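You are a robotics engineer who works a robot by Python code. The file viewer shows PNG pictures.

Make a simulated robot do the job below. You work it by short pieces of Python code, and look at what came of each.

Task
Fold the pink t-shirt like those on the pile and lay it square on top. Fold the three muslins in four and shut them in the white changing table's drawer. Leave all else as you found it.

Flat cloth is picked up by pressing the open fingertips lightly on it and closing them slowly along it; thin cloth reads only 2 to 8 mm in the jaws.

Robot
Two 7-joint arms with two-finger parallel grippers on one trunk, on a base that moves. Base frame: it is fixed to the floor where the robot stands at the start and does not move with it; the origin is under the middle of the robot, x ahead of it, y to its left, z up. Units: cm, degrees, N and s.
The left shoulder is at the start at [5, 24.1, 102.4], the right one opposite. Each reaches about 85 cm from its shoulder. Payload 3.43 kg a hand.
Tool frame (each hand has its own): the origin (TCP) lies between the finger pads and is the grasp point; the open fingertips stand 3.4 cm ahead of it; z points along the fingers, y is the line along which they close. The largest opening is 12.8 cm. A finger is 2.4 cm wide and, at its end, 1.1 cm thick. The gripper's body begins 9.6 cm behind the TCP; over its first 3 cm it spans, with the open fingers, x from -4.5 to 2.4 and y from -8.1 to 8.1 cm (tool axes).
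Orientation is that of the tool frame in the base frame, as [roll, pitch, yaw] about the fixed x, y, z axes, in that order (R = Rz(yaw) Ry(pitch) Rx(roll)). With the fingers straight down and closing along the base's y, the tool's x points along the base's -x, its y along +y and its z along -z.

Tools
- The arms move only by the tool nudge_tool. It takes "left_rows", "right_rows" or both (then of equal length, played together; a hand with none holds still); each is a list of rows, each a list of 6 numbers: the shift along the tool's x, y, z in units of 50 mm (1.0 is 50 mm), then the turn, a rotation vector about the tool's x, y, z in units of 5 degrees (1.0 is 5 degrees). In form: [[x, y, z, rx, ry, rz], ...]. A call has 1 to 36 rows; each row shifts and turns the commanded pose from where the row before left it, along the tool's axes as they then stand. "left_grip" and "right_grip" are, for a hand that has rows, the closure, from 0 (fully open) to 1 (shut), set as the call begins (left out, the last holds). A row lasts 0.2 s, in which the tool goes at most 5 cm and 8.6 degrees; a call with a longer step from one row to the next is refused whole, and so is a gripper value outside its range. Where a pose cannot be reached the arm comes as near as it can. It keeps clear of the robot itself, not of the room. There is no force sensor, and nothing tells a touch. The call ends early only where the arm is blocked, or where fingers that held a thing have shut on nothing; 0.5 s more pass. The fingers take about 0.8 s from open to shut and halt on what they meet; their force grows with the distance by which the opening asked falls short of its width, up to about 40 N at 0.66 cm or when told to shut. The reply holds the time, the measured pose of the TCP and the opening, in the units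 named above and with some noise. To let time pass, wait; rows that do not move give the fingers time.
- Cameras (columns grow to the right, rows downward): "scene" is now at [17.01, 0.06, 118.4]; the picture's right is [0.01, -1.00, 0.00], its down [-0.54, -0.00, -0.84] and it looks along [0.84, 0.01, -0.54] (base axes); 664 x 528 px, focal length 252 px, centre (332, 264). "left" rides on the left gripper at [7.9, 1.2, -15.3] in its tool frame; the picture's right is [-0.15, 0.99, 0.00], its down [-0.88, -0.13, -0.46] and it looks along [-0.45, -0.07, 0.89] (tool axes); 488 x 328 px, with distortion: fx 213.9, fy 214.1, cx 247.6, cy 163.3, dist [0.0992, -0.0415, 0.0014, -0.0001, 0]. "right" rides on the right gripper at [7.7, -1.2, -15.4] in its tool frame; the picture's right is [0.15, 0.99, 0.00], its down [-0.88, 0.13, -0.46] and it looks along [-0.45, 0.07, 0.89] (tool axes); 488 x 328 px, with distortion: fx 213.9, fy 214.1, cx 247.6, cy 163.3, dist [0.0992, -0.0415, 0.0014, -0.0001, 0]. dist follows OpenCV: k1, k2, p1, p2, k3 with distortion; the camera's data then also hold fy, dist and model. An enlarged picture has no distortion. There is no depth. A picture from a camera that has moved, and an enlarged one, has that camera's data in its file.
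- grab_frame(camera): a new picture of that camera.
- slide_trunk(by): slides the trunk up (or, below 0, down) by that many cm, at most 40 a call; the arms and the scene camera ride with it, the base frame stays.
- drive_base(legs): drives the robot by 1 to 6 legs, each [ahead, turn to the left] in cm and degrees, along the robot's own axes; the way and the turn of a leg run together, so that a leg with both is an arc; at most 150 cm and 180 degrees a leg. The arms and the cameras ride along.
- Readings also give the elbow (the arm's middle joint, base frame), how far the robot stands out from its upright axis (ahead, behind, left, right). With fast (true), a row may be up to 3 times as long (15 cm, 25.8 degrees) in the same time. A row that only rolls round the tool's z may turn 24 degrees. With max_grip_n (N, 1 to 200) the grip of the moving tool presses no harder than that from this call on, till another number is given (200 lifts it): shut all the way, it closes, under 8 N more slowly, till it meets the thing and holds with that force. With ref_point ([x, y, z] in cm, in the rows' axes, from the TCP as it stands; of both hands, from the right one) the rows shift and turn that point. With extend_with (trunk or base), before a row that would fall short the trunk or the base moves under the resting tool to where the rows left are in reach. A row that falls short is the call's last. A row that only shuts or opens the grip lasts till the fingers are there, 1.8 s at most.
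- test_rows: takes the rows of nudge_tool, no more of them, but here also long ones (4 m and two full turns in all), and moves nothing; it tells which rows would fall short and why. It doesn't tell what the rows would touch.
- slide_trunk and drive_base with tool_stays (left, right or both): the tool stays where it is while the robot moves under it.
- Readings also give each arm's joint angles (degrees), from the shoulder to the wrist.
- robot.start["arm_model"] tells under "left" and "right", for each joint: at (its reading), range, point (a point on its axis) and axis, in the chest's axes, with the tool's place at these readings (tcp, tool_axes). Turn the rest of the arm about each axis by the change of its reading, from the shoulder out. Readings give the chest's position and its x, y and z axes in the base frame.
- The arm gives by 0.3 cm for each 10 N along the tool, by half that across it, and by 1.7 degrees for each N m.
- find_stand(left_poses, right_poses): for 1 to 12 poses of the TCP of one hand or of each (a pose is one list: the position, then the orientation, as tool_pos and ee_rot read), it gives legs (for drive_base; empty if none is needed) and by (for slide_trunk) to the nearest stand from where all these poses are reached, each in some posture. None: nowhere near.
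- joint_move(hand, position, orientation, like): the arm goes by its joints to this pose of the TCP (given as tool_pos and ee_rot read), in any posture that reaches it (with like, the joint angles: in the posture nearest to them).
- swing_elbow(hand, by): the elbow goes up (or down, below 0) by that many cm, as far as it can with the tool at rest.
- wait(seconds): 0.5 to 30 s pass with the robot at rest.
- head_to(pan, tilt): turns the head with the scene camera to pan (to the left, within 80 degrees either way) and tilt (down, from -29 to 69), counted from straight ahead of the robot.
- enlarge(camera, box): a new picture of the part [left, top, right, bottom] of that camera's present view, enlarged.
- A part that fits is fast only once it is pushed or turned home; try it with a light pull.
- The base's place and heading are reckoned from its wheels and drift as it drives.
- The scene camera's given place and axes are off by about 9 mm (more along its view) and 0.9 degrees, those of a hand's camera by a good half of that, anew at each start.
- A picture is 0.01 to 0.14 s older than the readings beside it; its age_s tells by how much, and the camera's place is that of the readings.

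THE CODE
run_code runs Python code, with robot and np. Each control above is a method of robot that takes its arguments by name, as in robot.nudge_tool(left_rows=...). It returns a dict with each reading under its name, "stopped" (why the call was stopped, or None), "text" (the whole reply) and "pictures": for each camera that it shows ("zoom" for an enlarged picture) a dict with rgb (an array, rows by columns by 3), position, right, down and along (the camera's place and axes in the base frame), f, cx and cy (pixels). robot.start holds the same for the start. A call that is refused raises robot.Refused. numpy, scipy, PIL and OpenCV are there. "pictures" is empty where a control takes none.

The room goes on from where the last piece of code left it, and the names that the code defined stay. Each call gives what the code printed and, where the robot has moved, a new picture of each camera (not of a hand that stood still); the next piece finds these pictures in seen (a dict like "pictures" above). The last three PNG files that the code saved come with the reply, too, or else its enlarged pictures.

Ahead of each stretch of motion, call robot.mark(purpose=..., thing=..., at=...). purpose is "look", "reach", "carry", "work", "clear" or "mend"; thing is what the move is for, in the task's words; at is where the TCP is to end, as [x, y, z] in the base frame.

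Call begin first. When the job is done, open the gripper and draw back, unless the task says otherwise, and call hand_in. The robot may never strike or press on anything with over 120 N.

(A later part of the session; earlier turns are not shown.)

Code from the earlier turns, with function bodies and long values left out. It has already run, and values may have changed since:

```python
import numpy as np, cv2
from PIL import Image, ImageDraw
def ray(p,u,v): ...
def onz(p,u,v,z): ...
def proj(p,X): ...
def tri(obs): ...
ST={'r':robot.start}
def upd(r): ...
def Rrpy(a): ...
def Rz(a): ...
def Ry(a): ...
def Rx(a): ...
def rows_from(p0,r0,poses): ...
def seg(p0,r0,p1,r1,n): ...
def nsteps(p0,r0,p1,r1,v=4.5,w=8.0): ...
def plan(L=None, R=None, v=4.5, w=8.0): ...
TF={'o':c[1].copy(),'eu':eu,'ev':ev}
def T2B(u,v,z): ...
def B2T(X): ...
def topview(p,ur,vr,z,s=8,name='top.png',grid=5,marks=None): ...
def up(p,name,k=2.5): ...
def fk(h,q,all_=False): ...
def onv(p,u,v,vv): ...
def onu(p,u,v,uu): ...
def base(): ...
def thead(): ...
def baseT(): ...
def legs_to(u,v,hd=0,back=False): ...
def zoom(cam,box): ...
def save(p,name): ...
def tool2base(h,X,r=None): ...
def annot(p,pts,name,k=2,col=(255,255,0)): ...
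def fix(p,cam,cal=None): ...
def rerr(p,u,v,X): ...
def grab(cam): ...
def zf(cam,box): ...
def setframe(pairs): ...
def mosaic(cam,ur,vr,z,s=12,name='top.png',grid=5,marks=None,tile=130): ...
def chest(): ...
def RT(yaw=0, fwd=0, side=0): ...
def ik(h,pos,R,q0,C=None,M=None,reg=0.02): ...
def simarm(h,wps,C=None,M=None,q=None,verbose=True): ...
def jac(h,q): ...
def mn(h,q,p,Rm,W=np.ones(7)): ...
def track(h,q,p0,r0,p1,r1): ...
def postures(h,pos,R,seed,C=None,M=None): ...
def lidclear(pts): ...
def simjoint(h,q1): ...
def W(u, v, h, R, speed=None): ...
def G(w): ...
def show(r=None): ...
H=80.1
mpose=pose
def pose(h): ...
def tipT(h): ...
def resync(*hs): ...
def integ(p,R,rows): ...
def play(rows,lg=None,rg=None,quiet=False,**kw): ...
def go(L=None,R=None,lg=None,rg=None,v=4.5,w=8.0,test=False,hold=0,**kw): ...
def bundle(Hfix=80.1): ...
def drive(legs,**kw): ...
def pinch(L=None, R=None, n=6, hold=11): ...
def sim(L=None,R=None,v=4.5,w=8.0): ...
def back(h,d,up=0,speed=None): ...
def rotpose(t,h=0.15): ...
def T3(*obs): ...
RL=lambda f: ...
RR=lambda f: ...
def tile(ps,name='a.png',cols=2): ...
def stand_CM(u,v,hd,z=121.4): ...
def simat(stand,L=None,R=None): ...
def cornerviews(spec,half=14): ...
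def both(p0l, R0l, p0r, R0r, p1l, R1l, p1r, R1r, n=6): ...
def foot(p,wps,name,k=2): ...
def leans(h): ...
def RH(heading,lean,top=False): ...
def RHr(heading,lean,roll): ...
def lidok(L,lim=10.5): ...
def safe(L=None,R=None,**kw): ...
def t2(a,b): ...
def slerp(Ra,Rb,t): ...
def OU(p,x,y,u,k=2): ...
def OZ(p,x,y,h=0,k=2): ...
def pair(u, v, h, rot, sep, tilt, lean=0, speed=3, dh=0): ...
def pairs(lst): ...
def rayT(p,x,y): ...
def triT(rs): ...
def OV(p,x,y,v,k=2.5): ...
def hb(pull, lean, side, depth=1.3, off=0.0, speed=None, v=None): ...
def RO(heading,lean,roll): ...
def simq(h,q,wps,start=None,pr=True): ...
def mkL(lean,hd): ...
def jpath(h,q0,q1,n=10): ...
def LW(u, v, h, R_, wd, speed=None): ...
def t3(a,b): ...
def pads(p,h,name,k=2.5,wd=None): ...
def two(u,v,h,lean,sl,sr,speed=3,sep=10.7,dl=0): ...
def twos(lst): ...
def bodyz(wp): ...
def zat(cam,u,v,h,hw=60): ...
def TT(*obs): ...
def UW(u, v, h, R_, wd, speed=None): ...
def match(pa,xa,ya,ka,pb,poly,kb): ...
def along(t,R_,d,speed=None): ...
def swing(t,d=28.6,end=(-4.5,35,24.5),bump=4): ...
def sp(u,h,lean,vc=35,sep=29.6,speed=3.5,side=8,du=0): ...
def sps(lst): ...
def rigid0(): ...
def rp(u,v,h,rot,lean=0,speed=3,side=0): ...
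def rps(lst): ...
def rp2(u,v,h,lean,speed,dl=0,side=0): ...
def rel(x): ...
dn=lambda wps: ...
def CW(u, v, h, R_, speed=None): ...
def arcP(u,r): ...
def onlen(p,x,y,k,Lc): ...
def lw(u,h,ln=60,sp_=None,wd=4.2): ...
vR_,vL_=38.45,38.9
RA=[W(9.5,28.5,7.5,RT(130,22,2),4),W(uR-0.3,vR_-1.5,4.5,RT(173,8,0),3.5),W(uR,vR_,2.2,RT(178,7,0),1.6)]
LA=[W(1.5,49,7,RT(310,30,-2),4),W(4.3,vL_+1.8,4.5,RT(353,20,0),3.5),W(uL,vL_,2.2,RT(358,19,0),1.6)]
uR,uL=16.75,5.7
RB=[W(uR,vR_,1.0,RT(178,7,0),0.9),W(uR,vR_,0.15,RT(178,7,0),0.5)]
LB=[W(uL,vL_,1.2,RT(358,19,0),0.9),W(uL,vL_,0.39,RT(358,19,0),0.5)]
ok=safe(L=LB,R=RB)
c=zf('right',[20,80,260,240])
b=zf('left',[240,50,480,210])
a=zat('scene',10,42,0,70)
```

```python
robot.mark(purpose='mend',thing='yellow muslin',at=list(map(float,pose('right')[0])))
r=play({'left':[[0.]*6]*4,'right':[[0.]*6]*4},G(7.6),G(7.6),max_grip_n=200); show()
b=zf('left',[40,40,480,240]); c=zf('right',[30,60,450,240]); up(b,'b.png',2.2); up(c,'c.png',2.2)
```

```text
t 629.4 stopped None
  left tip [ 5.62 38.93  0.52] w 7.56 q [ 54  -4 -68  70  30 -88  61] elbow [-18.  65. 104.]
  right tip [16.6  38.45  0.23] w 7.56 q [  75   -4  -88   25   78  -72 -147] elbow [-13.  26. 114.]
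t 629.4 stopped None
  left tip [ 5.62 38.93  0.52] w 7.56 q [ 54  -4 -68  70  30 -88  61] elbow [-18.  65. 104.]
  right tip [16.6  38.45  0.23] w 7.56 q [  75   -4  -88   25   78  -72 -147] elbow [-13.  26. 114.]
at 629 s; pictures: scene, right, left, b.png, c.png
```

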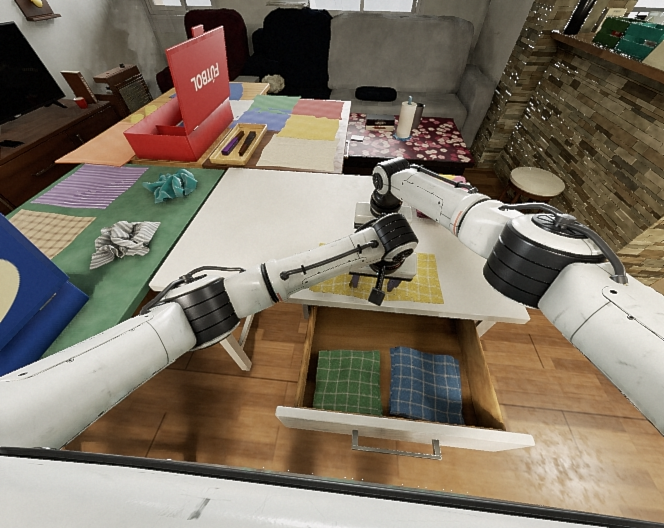

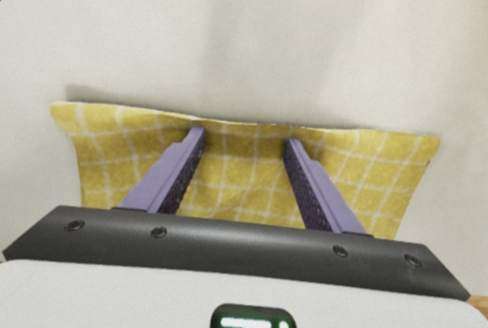

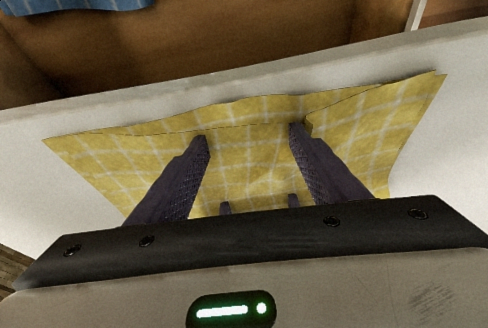

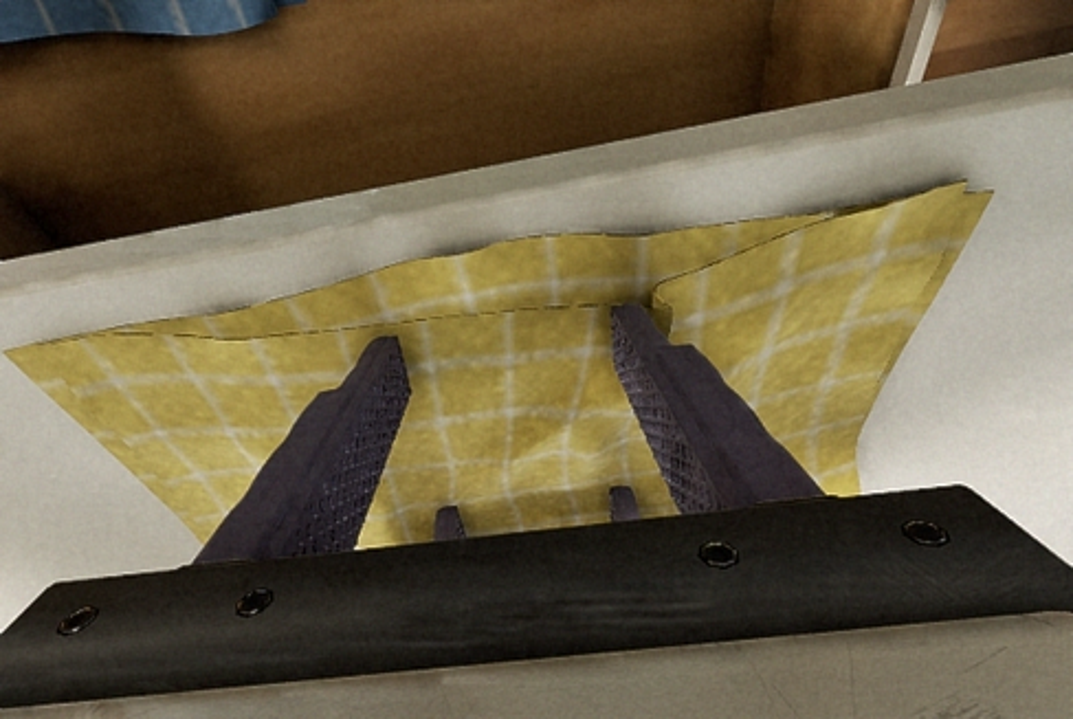

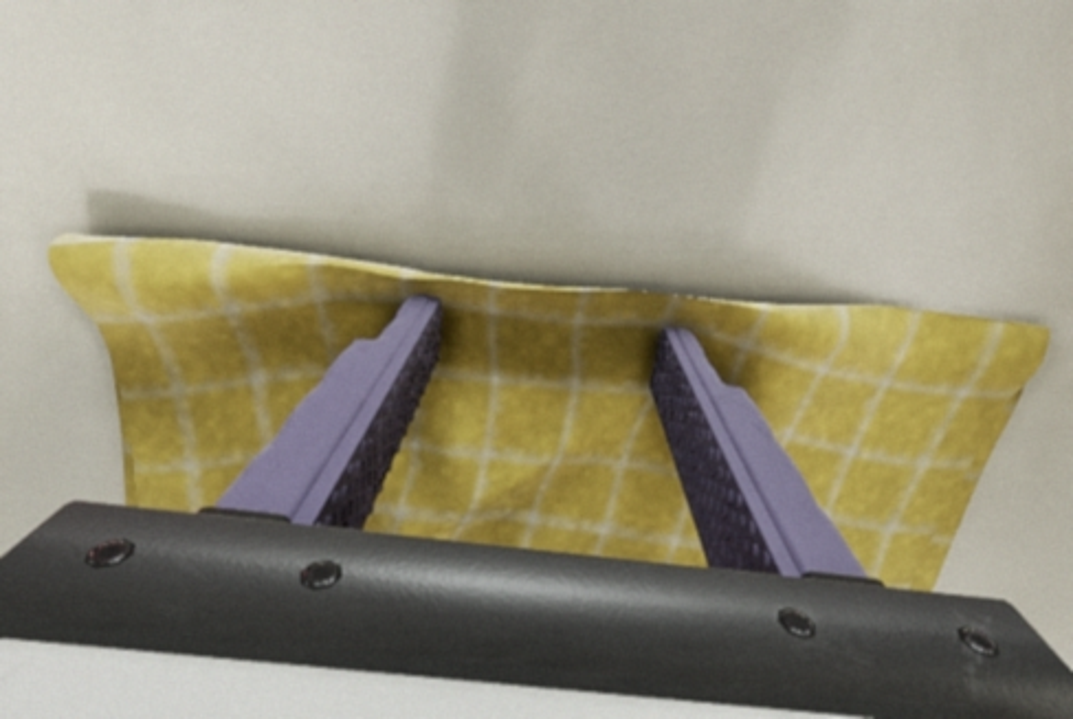

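```python
uL=6.15
LB=[W(5.9,vL_,1.1,RT(358,20,0),0.7),W(uL,vL_,0.8,RT(358,20.5,0),0.5),W(uL,vL_,0.23,RT(358,20.5,0),0.5)]
RB=[W(uR,vR_,0.15,RT(178,7,0),0.5),W(uR,vR_,0.15,RT(178,7,0),0.5),W(uR,vR_,-0.04,RT(178,7,0),0.5)]
ok=safe(L=LB,R=RB)
if ok:
    robot.mark(purpose='mend',thing='yellow muslin',at=list(map(float,RB[-1][0])))
    r=go(L=LB,R=RB)
    r=pinch(True,True,n=15,hold=10); show()
    b=zf('left',[40,40,480,240]); c=zf('right',[30,60,450,240]); up(b,'b.png',2.2); up(c,'c.png',2.2)
```

```text
5 rows: every row is in reach
t 630.7 stopped None
  left tip [ 6.1  38.9   0.53] w 7.6 q [ 54  -4 -69  70  30 -87  62] elbow [-18.  65. 104.]
  right tip [16.6  38.46  0.19] w 7.56 q [  75   -5  -88   24   78  -72 -148] elbow [-13.  26. 114.]
t 637.7 stopped None
  left tip [ 6.08 38.85  0.5 ] w 0.28 q [ 54  -4 -69  70  29 -87  62] elbow [-18.  65. 104.]
  right tip [16.63 38.42  0.24] w 0.32 q [  75   -5  -88   24   77  -72 -148] elbow [-13.  26. 114.]
t 637.7 stopped None
  left tip [ 6.08 38.85  0.5 ] w 0.28 q [ 54  -4 -69  70  29 -87  62] elbow [-18.  65. 104.]
  right tip [16.63 38.42  0.24] w 0.32 q [  75   -5  -88   24   77  -72 -148] elbow [-13.  26. 114.]
at 638 s; pictures: scene, right, left, b.png, c.png
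```

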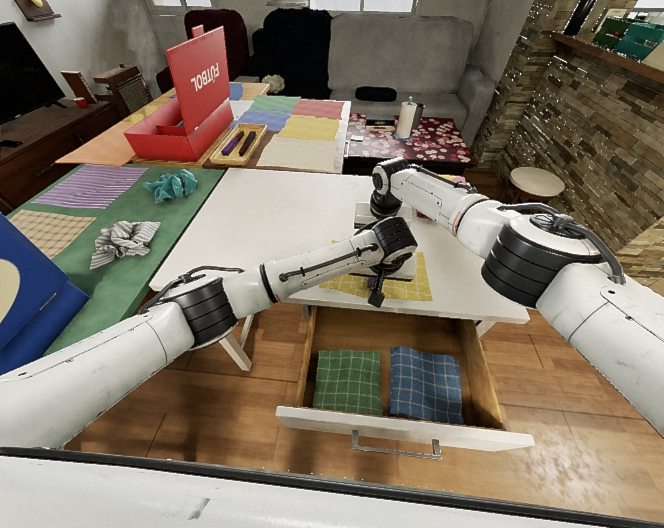

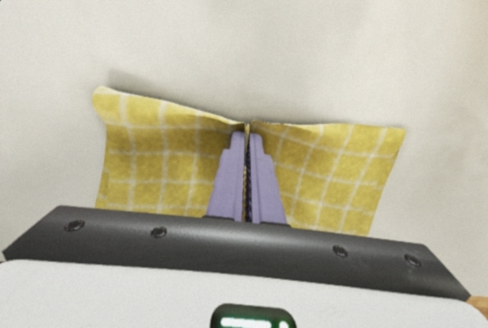

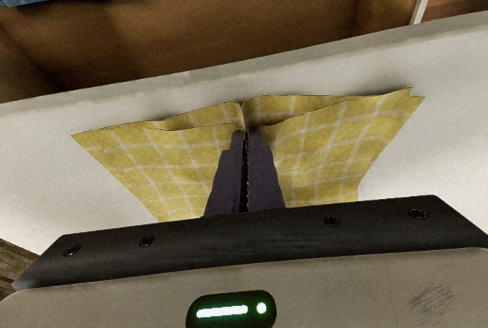

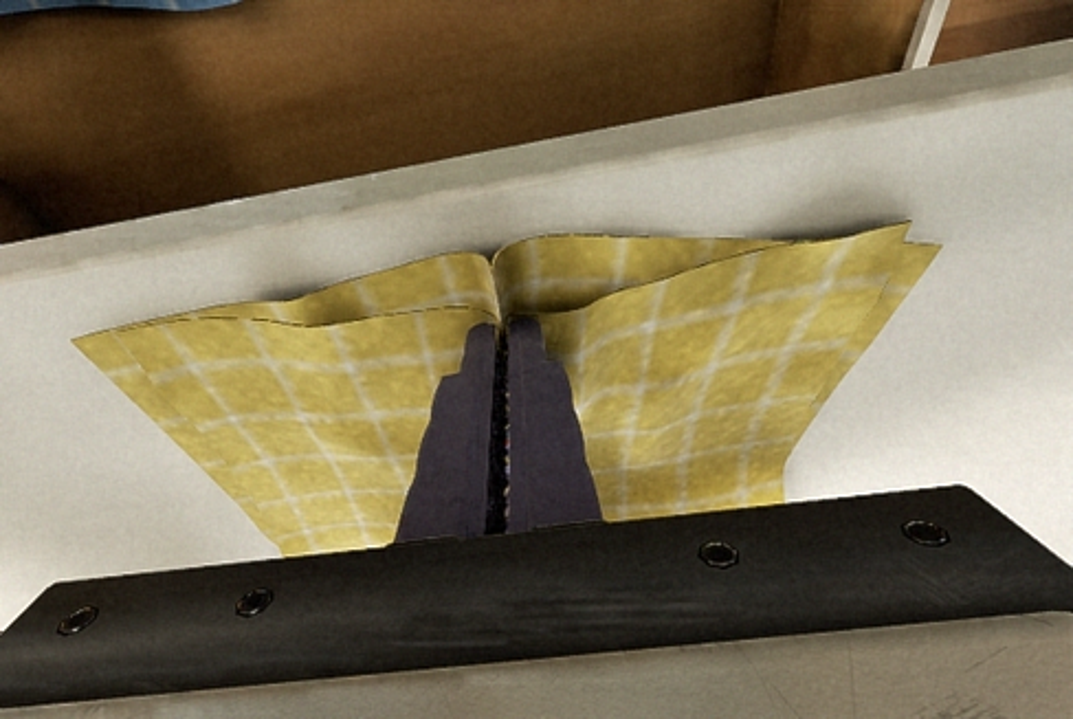

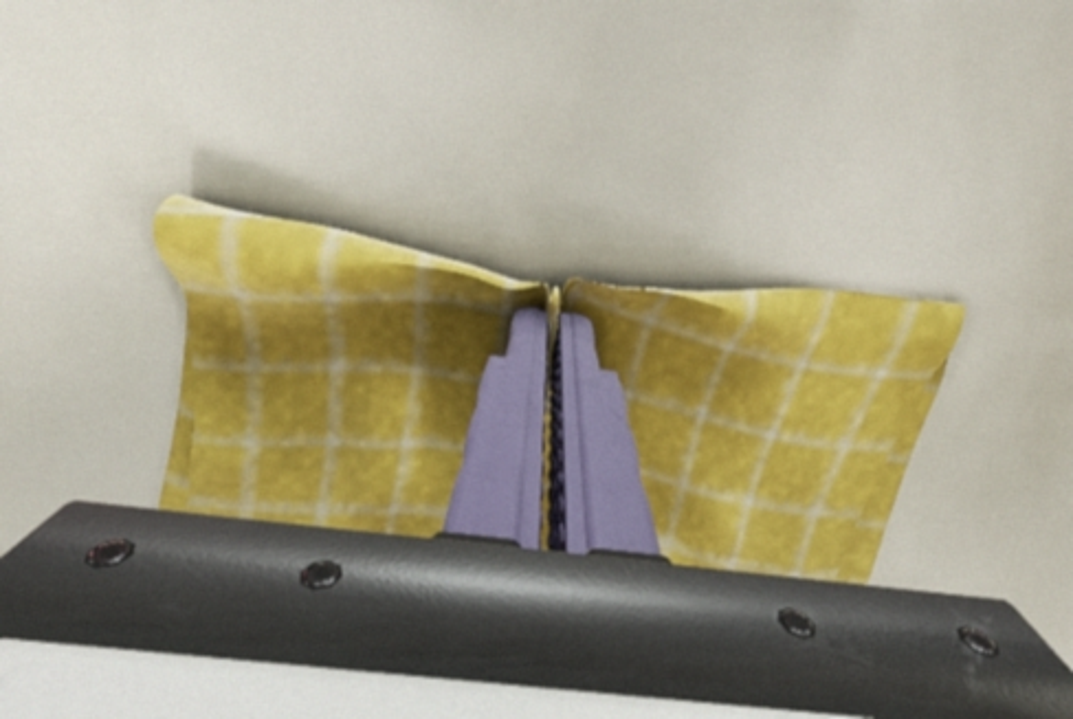

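```python
PG=rigid0(); ROT=90-(np.degrees(np.arctan2(PG['d'][1],PG['d'][0]))%360); print(PG['c'],PG['d'],ROT)
vs=43.2
Lq,Rq=rps([(10.8,38.7,6,0,0,2.2),(8,38.5,14.5,-10,0,3),(3,39.5,16.5,-45,0,3),(-4,42.5,16,ROT+8,10,3),(-6,vs,5,ROT,20,3)])
sim(L=Lq,R=Rq); print(safe(L=Lq,R=Rq))
```

```text
[11.36 38.63  0.37] [-5.27  0.21  0.  ] -87.68411903832342
l [ 4.3 38.9 89.3] q [ 58  -4 -66  76  32 -95  63] err 0.0 elbow [-17.  66. 106.] wrist [ -4.  39. 111.] lid 36.2
l [ 1.7 39.8 97.8] q [  63    0  -61   90   40 -106   57] err 0.0 elbow [-15.  68. 108.] wrist [ -6.  41. 120.] lid 35.2
l [-1.4 44.2 99.8] q [  62   14  -57  104   56 -101   25] err 0.0 elbow [-16.  75. 108.] wrist [ -7.  50. 122.] lid 28.6
l [-5.5 48.9 99.2] q [ 59  29 -57 119  64 -93  -8] err 0.0 elbow [-19.  83. 108.] wrist [-11.  57. 121.] lid 21.0
l [-7.1 49.7 88.1] q [ 45  36 -68 123  42 -77 -17] err 0.0 elbow [-24.  86. 104.] wrist [-15.  58. 109.] lid 18.8
r [15.7 38.5 89.5] q [  80    2  -87   39   78  -78 -140] err 0.0 elbow [-12.  22. 116.] wrist [ 13.  38. 113.] 
r [12.7 37.4 98. ] q [  88   11  -85   58   80  -89 -121] err 0.0 elbow [-12.  17. 120.] wrist [ 10.  38. 121.] 
r [  6.3  35.9 100. ] q [ 88  18 -84  78  80 -97 -75] err 0.0 elbow [-13.  13. 121.] wrist [  4.  38. 123.] 
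r [-3.9 37.7 99.4] q [  86   23  -83  107   75 -102  -16] err 0.0 elbow [-14.  11. 119.] wrist [ -8.  41. 122.] 
r [-7.2 38.3 88.3] q [ 74  22 -96 116  52 -95   6] err 0.0 elbow [-15.  11. 113.] wrist [-15.  41. 110.] 
21 rows: every row is in reach
True
at 638 s; pictures: scene
```

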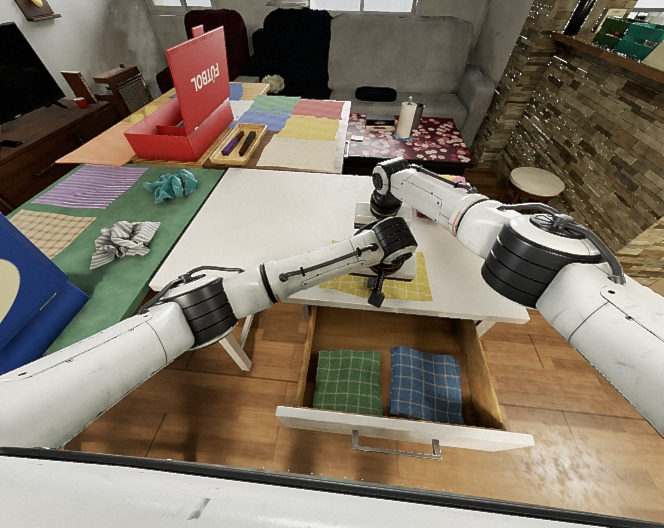

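```python
vs=42.3
Lq,Rq=rps([(10.8,38.7,6,0,0,2.0),(8,38.5,14.5,-10,0,2.6),(3,39.5,16.5,-45,0,2.8),(-4,41.8,16,ROT+8,10,2.8),(-6,vs,5,ROT,20,2.8)])
ok=safe(L=Lq,R=Rq)
if ok:
    robot.mark(purpose='carry',thing='yellow muslin',at=list(map(float,Rq[-1][0])))
    r=go(L=Lq,R=Rq,max_grip_n=200); show()
    b=zat('left',-6,45,-2,130); c=zat('right',-6,39,-2,130); up(b,'b.png',2); up(c,'c.png',2)
    a=zat('scene',-6,vs,-3,70); up(a,'a.png',1.5)
```

```text
23 rows: every row is in reach
t 642.7 stopped None
  left tip [-6.01 47.66  5.06] w 0.28 q [ 46  35 -68 122  43 -77 -17] elbow [-23.  86. 103.]
  right tip [-6.12 37.01  5.1 ] w 0.28 q [ 77  24 -99 117  54 -92   7] elbow [-14.  11. 114.]
t 642.7 stopped None
  left tip [-6.01 47.66  5.06] w 0.28 q [ 46  35 -68 122  43 -77 -17] elbow [-23.  86. 103.]
  right tip [-6.12 37.01  5.1 ] w 0.28 q [ 77  24 -99 117  54 -92   7] elbow [-14.  11. 114.]
at 644 s; pictures: scene, right, left, b.png, c.png, a.png
```

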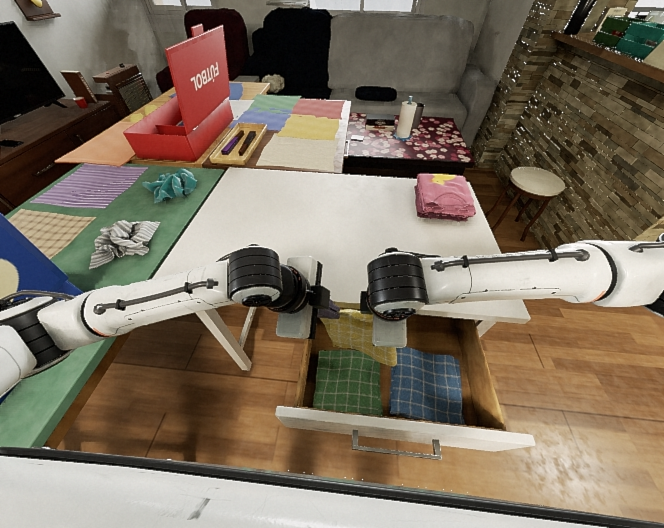

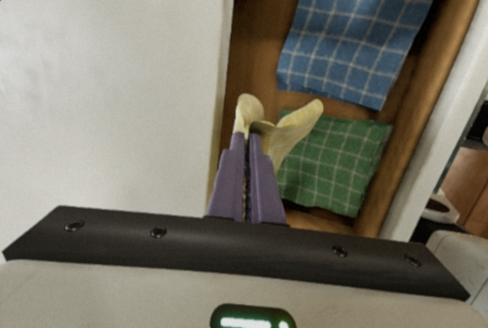

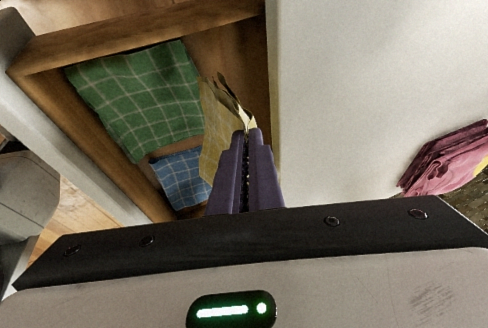

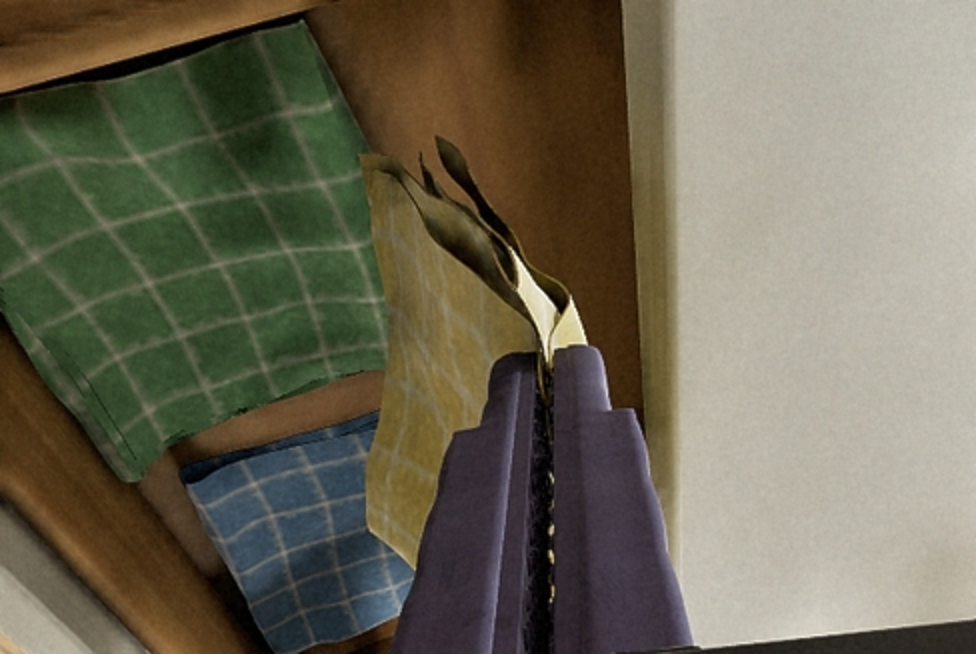

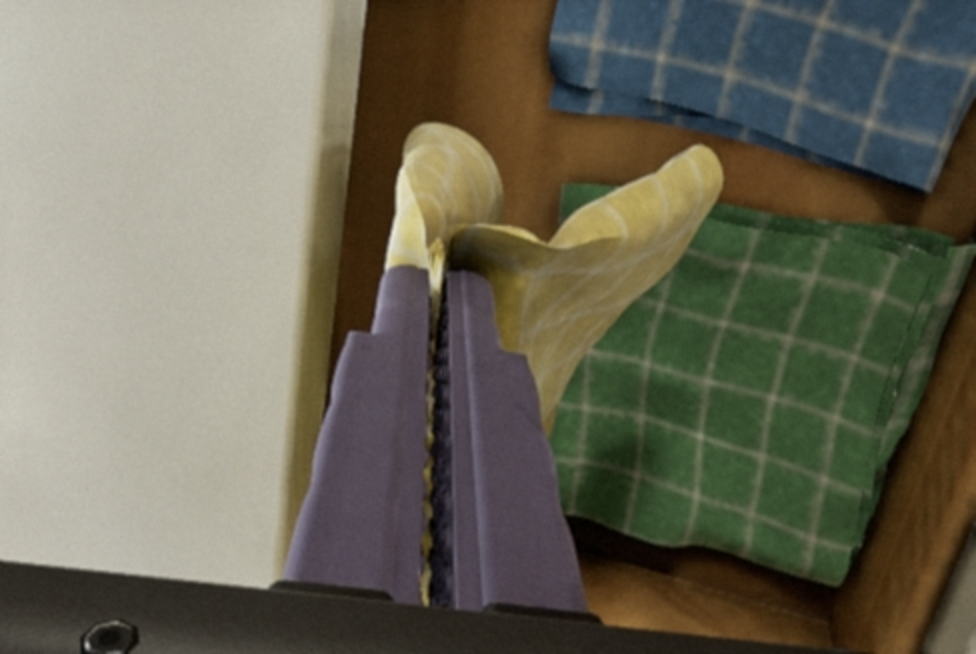

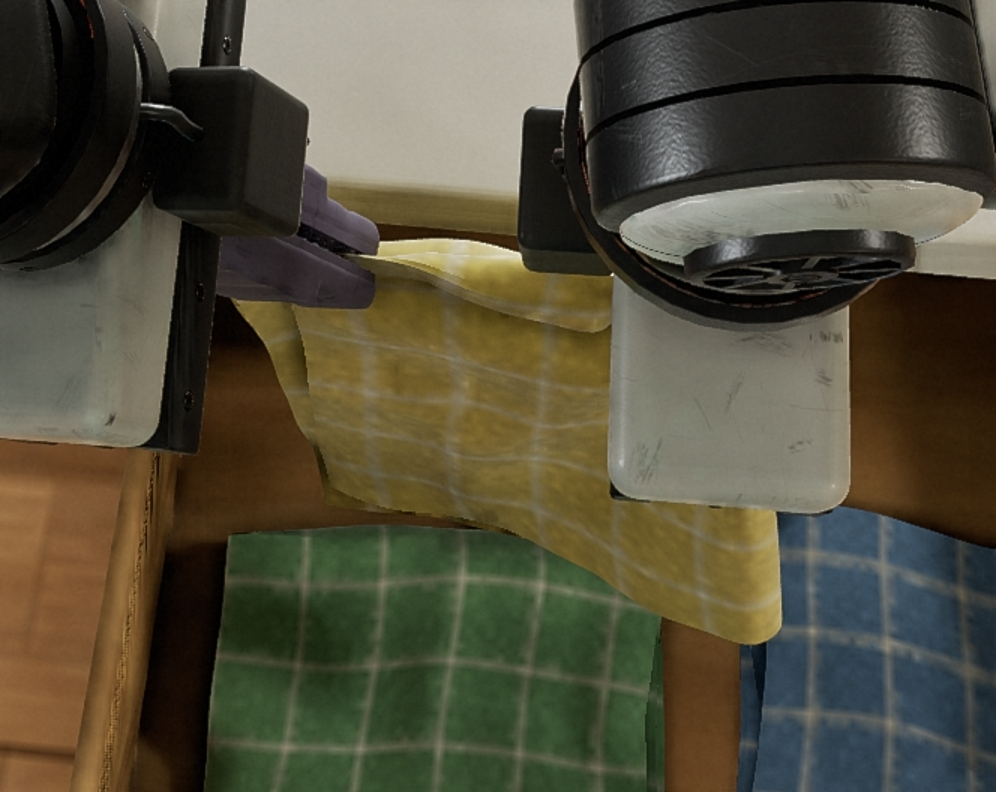

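```python
print('near fold corner',TT((a,765,640,1.5),(c,712,150,2),(b,368,528,2)))
print('near hem corner',TT((a,328,495,1.5),(b,362,155,2)))
print('green far-left',TT((a,229,534,1.5),(b,303,20,2)))
print('green corners from right cam',[OZ(c,x,y,-15.3,2) for x,y in ((562,184),(972,247),(838,585),(565,512))])
print('blue',[OZ(c,x,y,-15.3,2) for x,y in ((552,108),(932,190))])
for h in (-7.5,-8.5,-9.5): print(h,'far hem',OZ(b,438,137,h,2),OZ(b,421,152,h,2),'far fold',OZ(c,470,140,h,2),OZ(c,495,200,h,2))
```

```text
near fold corner (array([-11.92,  32.68,  -6.96]), 0.43)
near hem corner (array([-7.23, 47.82, -9.89]), 0.03)
green far-left (array([ -7.49,  51.44, -13.69]), 0.16)
green corners from right cam [array([-5.2, 35.2]), array([-22.5,  34.7]), array([-22.1,  51.4]), array([-8.7, 51.6])]
blue [array([-4.1, 31.9]), array([-20.4,  32.8])]
-7.5 far hem [-4.8 48.7] [-5.5 48.4] far fold [-2.7 33.5] [-4.1 35.6]
-8.5 far hem [-4.6 48.2] [-5.3 47.9] far fold [-2.4 33.6] [-3.8 35.7]
-9.5 far hem [-4.4 47.8] [-5.2 47.4] far fold [-2.1 33.6] [-3.6 35.8]
at 644 s; pictures: none, as the robot has not moved
```

```python
def rp3(u,v,h,lean,speed,dr=0,du=0,side=0):
    l,r=rp(u,v,h,ROT,lean,speed,side); return (l[0]-TF['eu']*du+[0,0,dr/2],l[1],l[2]),(r[0]+TF['eu']*du+[0,0,-dr/2],r[1],r[2])
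vs=43.3
P=[rp3(-3.0,vs,0.3,48,2.0,1.6)]
P2=[rp3(-2.2,vs,-2.2,48,1.2,1.8),rp3(-5.3,vs,-1.9,40,1.5,1.0),rp3(-8.6,vs,-2.8,30,1.5,0.5),rp3(-12,vs-0.3,-5.0,18,1.5),rp3(-15.3,vs-0.5,-8.4,8,1.5),rp3(-17.8,vs-0.6,-11.8,3,1.2)]
sim(L=[p[0] for p in P+P2],R=[p[1] for p in P+P2]); print(safe(L=[p[0] for p in P+P2],R=[p[1] for p in P+P2]))
for p in P+P2: print(bodyz(p[0]).tolist(),'\n   ',bodyz(p[1]).tolist())
```

```text
l [-5.4 49.8 83.3] q [ 31  38 -78 121  -7 -61  -9] err 0.0 elbow [-30.  87.  99.] wrist [-22.  58.  98.] lid 19.2
l [-4.6 49.8 80.9] q [ 30  37 -78 116  -9 -56  -8] err 0.0 elbow [-30.  87.  99.] wrist [-21.  58.  95.] lid 20.0
l [-7.4 49.8 81.1] q [ 31  38 -78 121   1 -62 -10] err 0.0 elbow [-29.  87. 100.] wrist [-22.  58.  98.] lid 19.6
l [-10.2  49.8  80.3] q [ 33  38 -78 123  14 -65 -11] err 0.0 elbow [-29.  87. 100.] wrist [-22.  58.  99.] lid 19.3
l [-13.   49.5  78.1] q [ 34  37 -78 120  27 -67 -13] err 0.0 elbow [-28.  87. 100.] wrist [-20.  58.  99.] lid 19.4
l [-15.8  49.3  74.8] q [ 34  36 -78 115  37 -65 -15] err 0.0 elbow [-28.  86. 100.] wrist [-19.  58.  97.] lid 20.0
l [-18.   49.2  71.5] q [ 32  35 -80 110  40 -62 -17] err 0.0 elbow [-29.  86.  99.] wrist [-20.  57.  94.] lid 20.9
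r [-5.5 38.4 81.8] q [  67   16 -118  113   13  -97   27] err 0.0 elbow [-15.  15. 109.] wrist [-23.  41.  97.] 
r [-4.7 38.4 79.2] q [  65   15 -120  108   11  -93   28] err 0.0 elbow [-16.  15. 108.] wrist [-22.  41.  95.] 
r [-7.5 38.4 80.3] q [  67   17 -116  114   20  -94   25] err 0.0 elbow [-15.  14. 108.] wrist [-23.  41.  98.] 
r [-10.3  38.4  80. ] q [  67   18 -112  116   30  -92   21] err 0.0 elbow [-15.  13. 109.] wrist [-22.  41. 100.] 
r [-13.1  38.1  78.3] q [  66   20 -109  114   41  -88   15] err 0.0 elbow [-16.  12. 109.] wrist [-20.  41. 101.] 
r [-15.8  37.9  75. ] q [  63   20 -108  110   48  -83   10] err 0.0 elbow [-17.  12. 107.] wrist [-19.  41.  98.] 
r [-18.   37.8  71.7] q [  59   20 -110  105   50  -79    7] err 0.0 elbow [-17.  13. 105.] wrist [-19.  41.  95.] 
21 rows: every row is in reach
True
[[-18.7, 48.8, 84.2], [-8.0, 49.0, 96.4], [-16.9, 55.3, 82.6], [-6.2, 55.4, 94.7]] 
    [[-6.8, 44.1, 93.8], [-17.6, 44.0, 81.8], [-7.4, 37.3, 94.4], [-18.2, 37.2, 82.3]]
[[-17.9, 48.8, 81.8], [-7.2, 49.0, 94.0], [-16.1, 55.3, 80.2], [-5.4, 55.4, 92.3]] 
    [[-6.0, 44.1, 91.2], [-16.8, 44.0, 79.2], [-6.6, 37.3, 91.8], [-17.4, 37.2, 79.7]]
[[-20.4, 48.8, 83.8], [-8.1, 49.0, 94.4], [-18.9, 55.3, 82.0], [-6.6, 55.4, 92.5]] 
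    [[-7.1, 44.1, 92.3], [-19.5, 44.0, 81.9], [-7.6, 37.3, 93.0], [-20.0, 37.2, 82.5]]
[[-22.6, 48.8, 85.2], [-8.7, 49.0, 93.5], [-21.4, 55.3, 83.1], [-7.5, 55.4, 91.4]] 
    [[-7.9, 44.1, 91.8], [-21.9, 44.0, 83.6], [-8.2, 37.3, 92.5], [-22.2, 37.2, 84.4]]
[[-24.1, 48.5, 85.5], [-8.7, 48.7, 90.7], [-23.4, 55.0, 83.2], [-8.0, 55.1, 88.4]] 
    [[-8.2, 43.8, 89.4], [-23.6, 43.7, 84.3], [-8.4, 37.0, 90.2], [-23.8, 36.9, 85.1]]
[[-25.4, 48.3, 84.1], [-9.4, 48.5, 86.5], [-25.1, 54.8, 81.7], [-9.1, 54.9, 84.1]] 
    [[-9.1, 43.6, 85.1], [-25.1, 43.5, 82.8], [-9.2, 36.8, 85.9], [-25.2, 36.7, 83.6]]
[[-26.8, 48.2, 81.5], [-10.6, 48.4, 82.5], [-26.7, 54.7, 79.1], [-10.5, 54.8, 80.1]] 
    [[-10.4, 43.5, 81.1], [-26.6, 43.4, 80.2], [-10.5, 36.7, 81.9], [-26.6, 36.6, 81.0]]
at 644 s; pictures: scene
```

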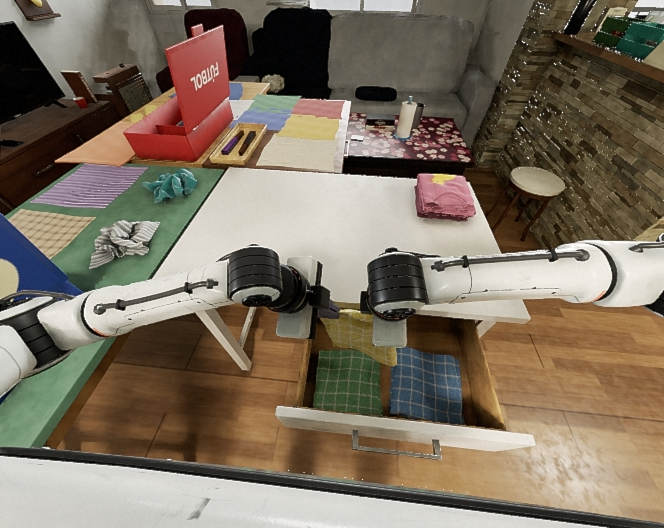

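```python
robot.mark(purpose='carry',thing='yellow muslin',at=list(map(float,P[-1][1][0])))
r=go(L=[p[0] for p in P],R=[p[1] for p in P]); show()
b=zat('left',-4,45,-7,130); c=zat('right',-4,39,-7,130); up(b,'b.png',2); up(c,'c.png',2)
a=zat('scene',-5,vs,-9,70); up(a,'a.png',1.5)
```

```text
t 644.9 stopped None
  left tip [-3.03 48.62  1.15] w 0.28 q [ 30  39 -77 121  -7 -59  -9] elbow [-30.  87. 100.]
  right tip [-3.15 37.97 -0.39] w 0.24 q [  67   16 -118  113   13  -97   28] elbow [-15.  15. 109.]
t 644.9 stopped None
  left tip [-3.03 48.62  1.15] w 0.28 q [ 30  39 -77 121  -7 -59  -9] elbow [-30.  87. 100.]
  right tip [-3.15 37.97 -0.39] w 0.24 q [  67   16 -118  113   13  -97   28] elbow [-15.  15. 109.]
at 646 s; pictures: scene, right, left, b.png, c.png, a.png
```

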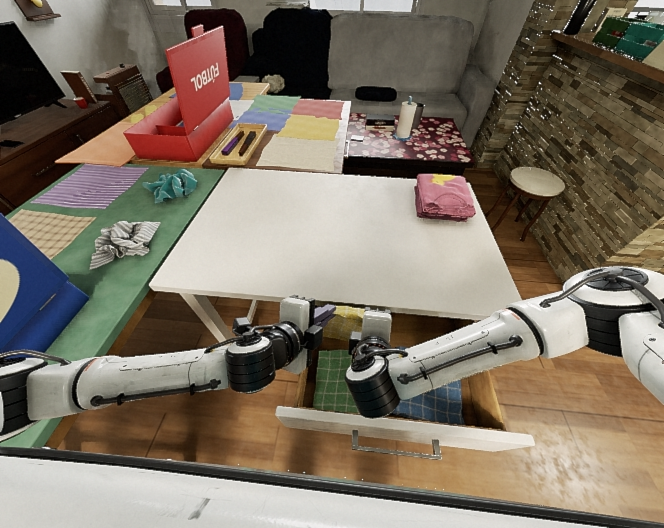

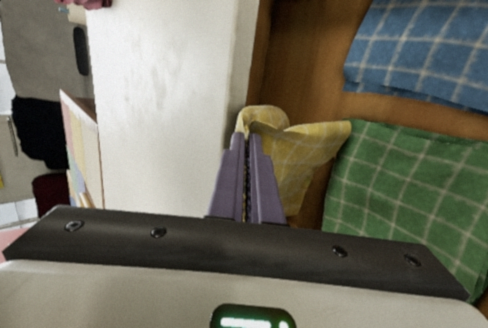

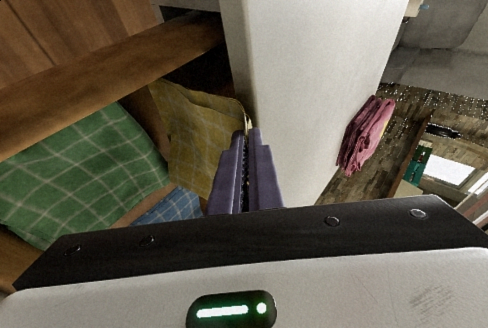

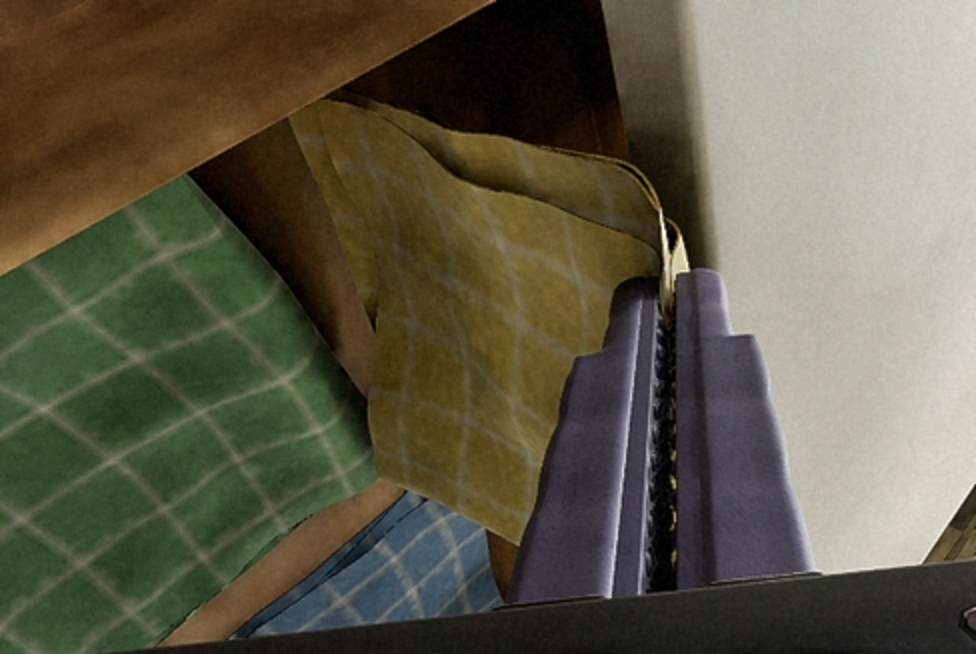

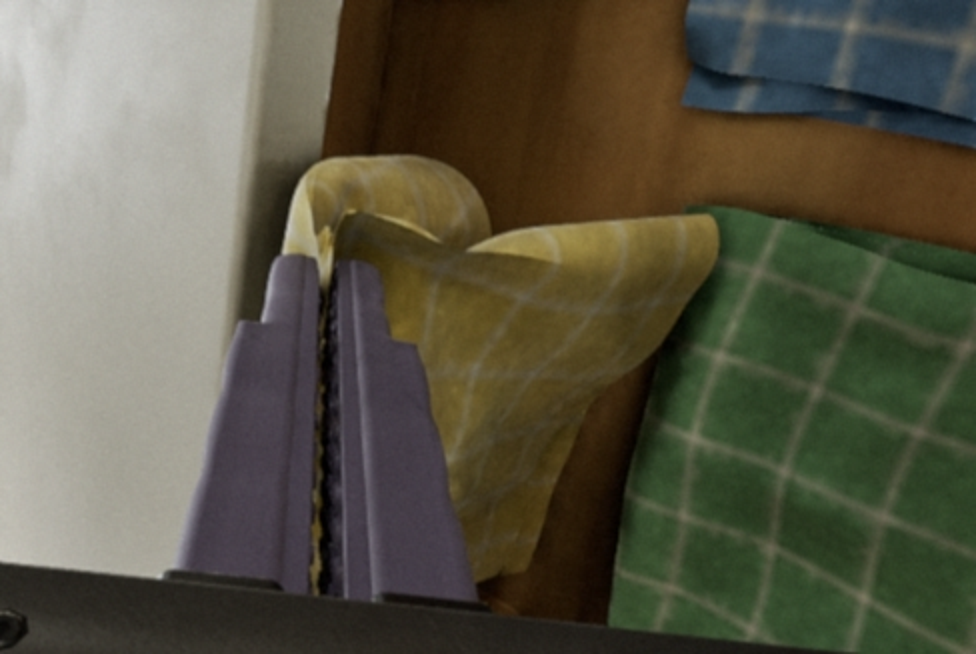

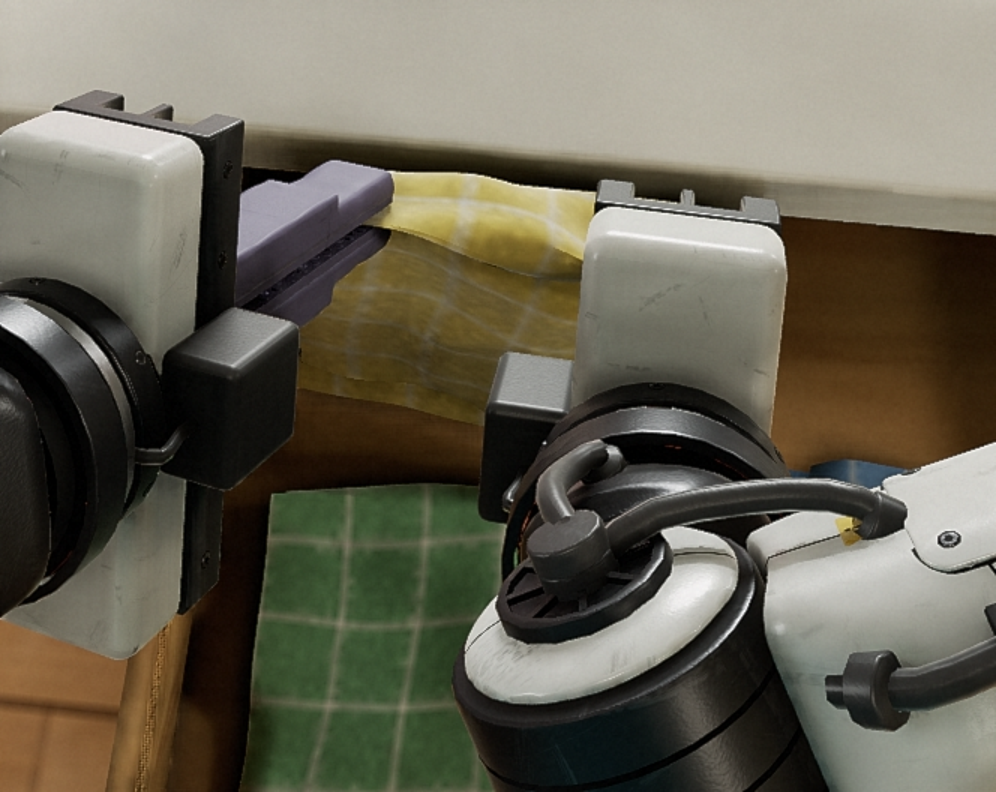

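```python
print('near fold corner',TT((c,714,220,2),(b,378,478,2)), TT((c,714,220,2),(b,378,478,2),(a,850,540,1.5)))
print('near hem corner',TT((c,528,570,2),(b,288,117,2)))
for u in (-1,1,3): print('far fold',u,OU(c,490,230,u,2))
```

```text
near fold corner (array([ -6.98,  35.3 , -13.95]), 0.34) (array([ -6.93,  32.97, -14.36]), 3.4)
near hem corner (array([ -3.62,  50.27, -13.89]), 0.02)
far fold -1 [-1.   36.84 70.14]
far fold 1 [ 1.   37.34 67.23]
far fold 3 [ 3.   37.83 64.32]
at 646 s; pictures: none, as the robot has not moved
```

```python
P2=[rp3(-2.2,43.3,-1.55,52,1.0,0.9,0.1),rp3(-5.5,43.2,-1.6,44,1.5,0.2),rp3(-8.8,43.0,-2.3,33,1.6,-0.4),rp3(-12,42.8,-3.9,22,1.6,-0.9),rp3(-15.2,42.6,-6.7,11,1.6,-1.2),rp3(-17.4,42.4,-9.6,5,1.5,-1.0),rp3(-18.2,42.4,-11.8,3,1.1,0,-0.1)]
Lq,Rq=[p[0] for p in P2],[p[1] for p in P2]
ok=safe(L=Lq,R=Rq); print(bodyz(Lq[-1]).tolist(),bodyz(Rq[-1]).tolist())
if ok:
    robot.mark(purpose='carry',thing='yellow muslin',at=list(map(float,Rq[-1][0])))
    r=go(L=Lq,R=Rq); show()
    b=zf('left',[90,10,440,240]); c=zf('right',[60,10,410,240]); up(b,'b.png',2); up(c,'c.png',2)
    a=zat('scene',-12,43,-14,60); up(a,'a.png',1.5)
```

```text
19 rows: every row is in reach
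[[-27.1, 47.9, 81.5], [-10.9, 48.1, 82.5], [-27.0, 54.4, 79.1], [-10.8, 54.5, 80.1]] [[-10.9, 43.2, 81.1], [-27.1, 43.1, 80.2], [-11.0, 36.4, 81.9], [-27.1, 36.3, 81.0]]
t 650.2 stopped None
  left tip [-18.11  47.79 -11.68] w 0.24 q [ 30  35 -79 110  39 -63 -17] elbow [-29.  85.  98.]
  right tip [-18.39  37.02 -11.74] w 0.24 q [  59   20 -110  106   49  -80    8] elbow [-18.  12. 105.]
t 650.2 stopped None
  left tip [-18.11  47.79 -11.68] w 0.24 q [ 30  35 -79 110  39 -63 -17] elbow [-29.  85.  98.]
  right tip [-18.39  37.02 -11.74] w 0.24 q [  59   20 -110  106   49  -80    8] elbow [-18.  12. 105.]
at 650 s; pictures: scene, right, left, b.png, c.png, a.png
```

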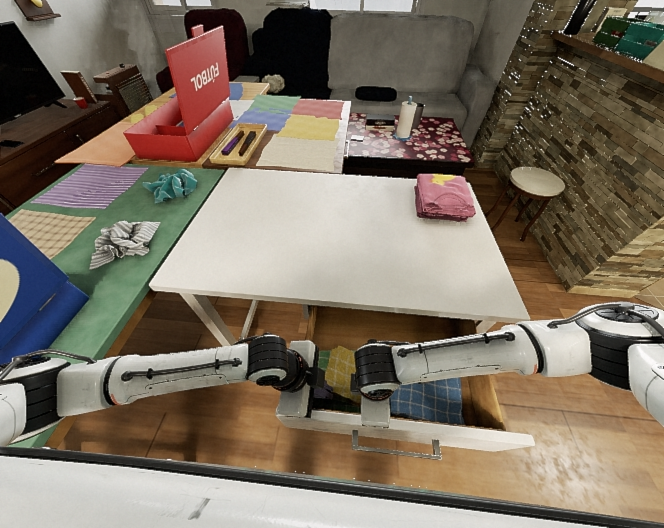

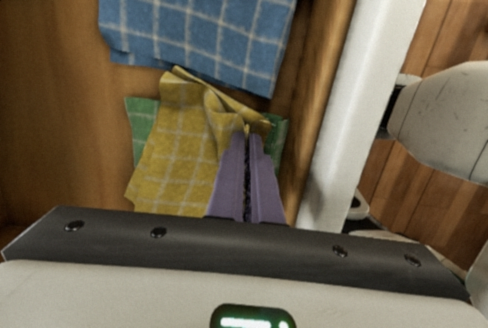

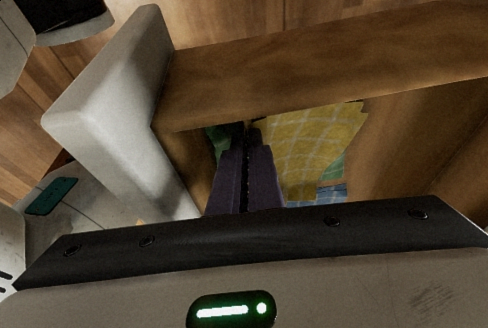

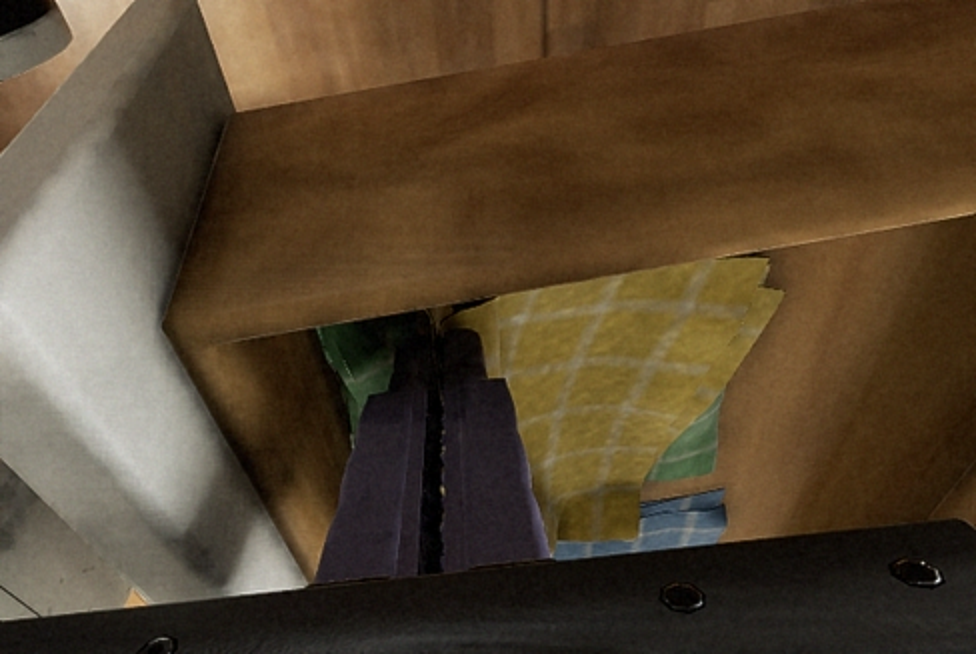

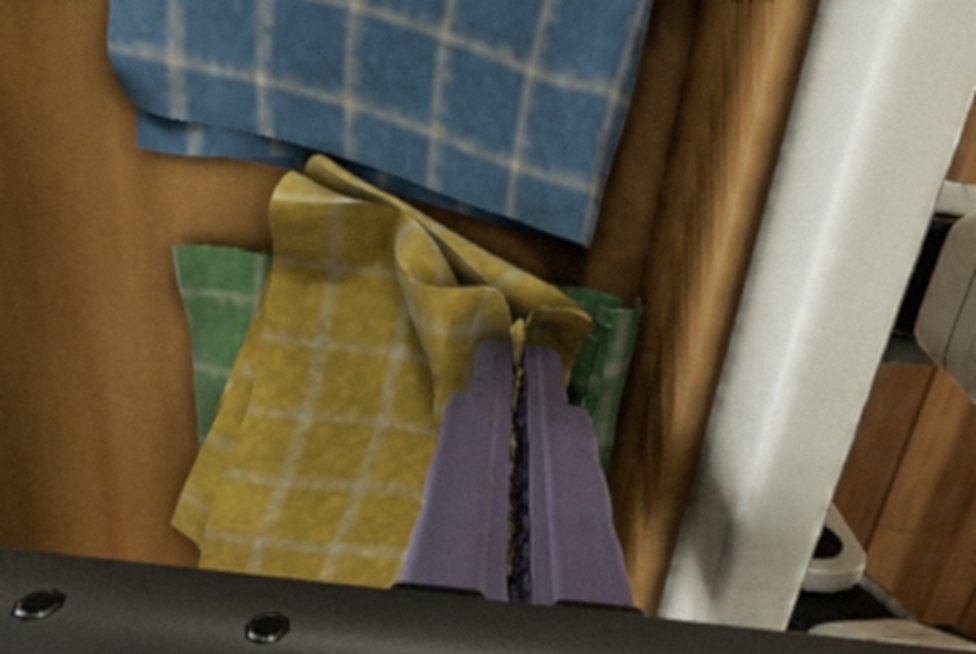

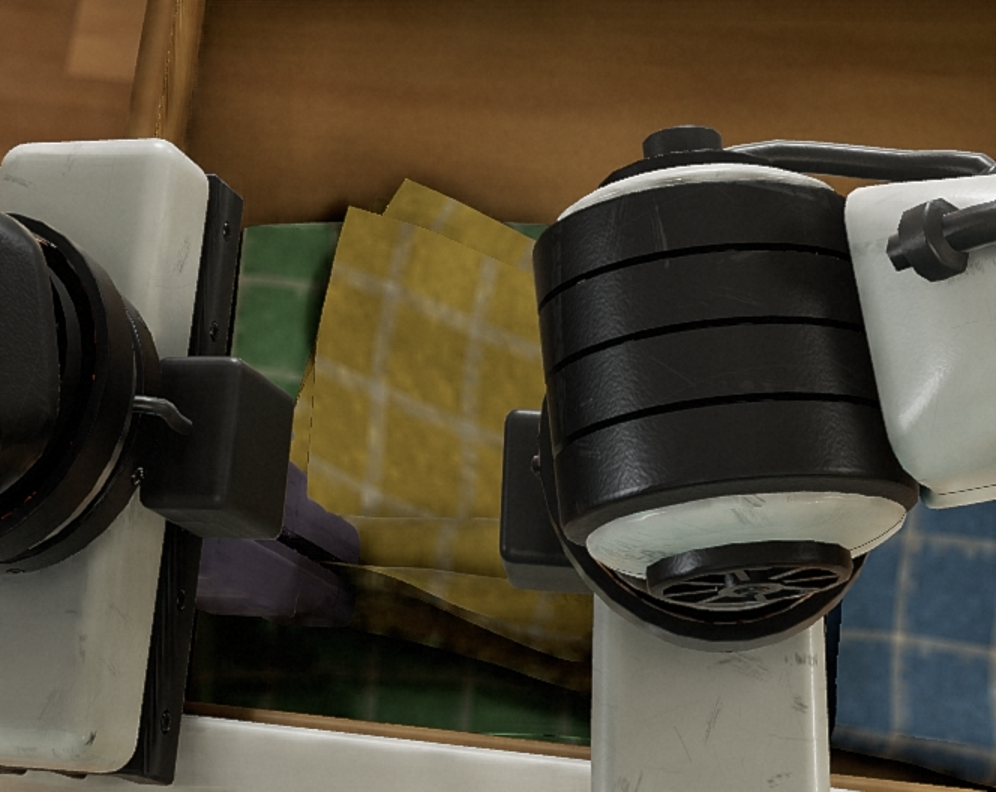

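```python
P3=[rp3(-15.5,42.3,-6.0,9,2.0,0),rp3(-11,42.3,0.2,22,2.2,1.2),rp3(-7,42.5,1.6,37,2.0,2.2),rp3(-2.8,42.6,0.2,50,1.6,2.4),rp3(-2.2,42.6,-1.2,52,0.9,2.4,0.1)]
def tight(p):
    l,r=p; d=(l[0]+l[1].apply([0,0,3.4]))-(r[0]+r[1].apply([0,0,3.4])); n=np.linalg.norm(d); e=TF['ev']*(n-10.6)/2
    return (l[0]-e,l[1],l[2]),(r[0]+e,r[1],r[2])
P3=[tight(p) for p in P3]
Lq,Rq=[p[0] for p in P3],[p[1] for p in P3]
ok=safe(L=Lq,R=Rq)
if ok:
    robot.mark(purpose='mend',thing='yellow muslin',at=list(map(float,Rq[-1][0])))
    r=go(L=Lq,R=Rq); show()
    b=zat('left',-4,45,-8,130); c=zat('right',-4,39,-8,130); up(b,'b.png',2); up(c,'c.png',2)
    a=zat('scene',-5,vs,-9,70); up(a,'a.png',1.5)
```

```text
15 rows: every row is in reach
t 653.7 stopped None
  left tip [-2.34 47.84  0.06] w 0.28 q [ 29  36 -80 117 -16 -58  -5] elbow [-30.  86.  99.]
  right tip [-2.2  37.38 -2.31] w 0.24 q [  65   15 -122  109    7  -96   31] elbow [-16.  15. 108.]
t 653.7 stopped None
  left tip [-2.34 47.84  0.06] w 0.28 q [ 29  36 -80 117 -16 -58  -5] elbow [-30.  86.  99.]
  right tip [-2.2  37.38 -2.31] w 0.24 q [  65   15 -122  109    7  -96   31] elbow [-16.  15. 108.]
at 654 s; pictures: scene, right, left, b.png, c.png, a.png
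```

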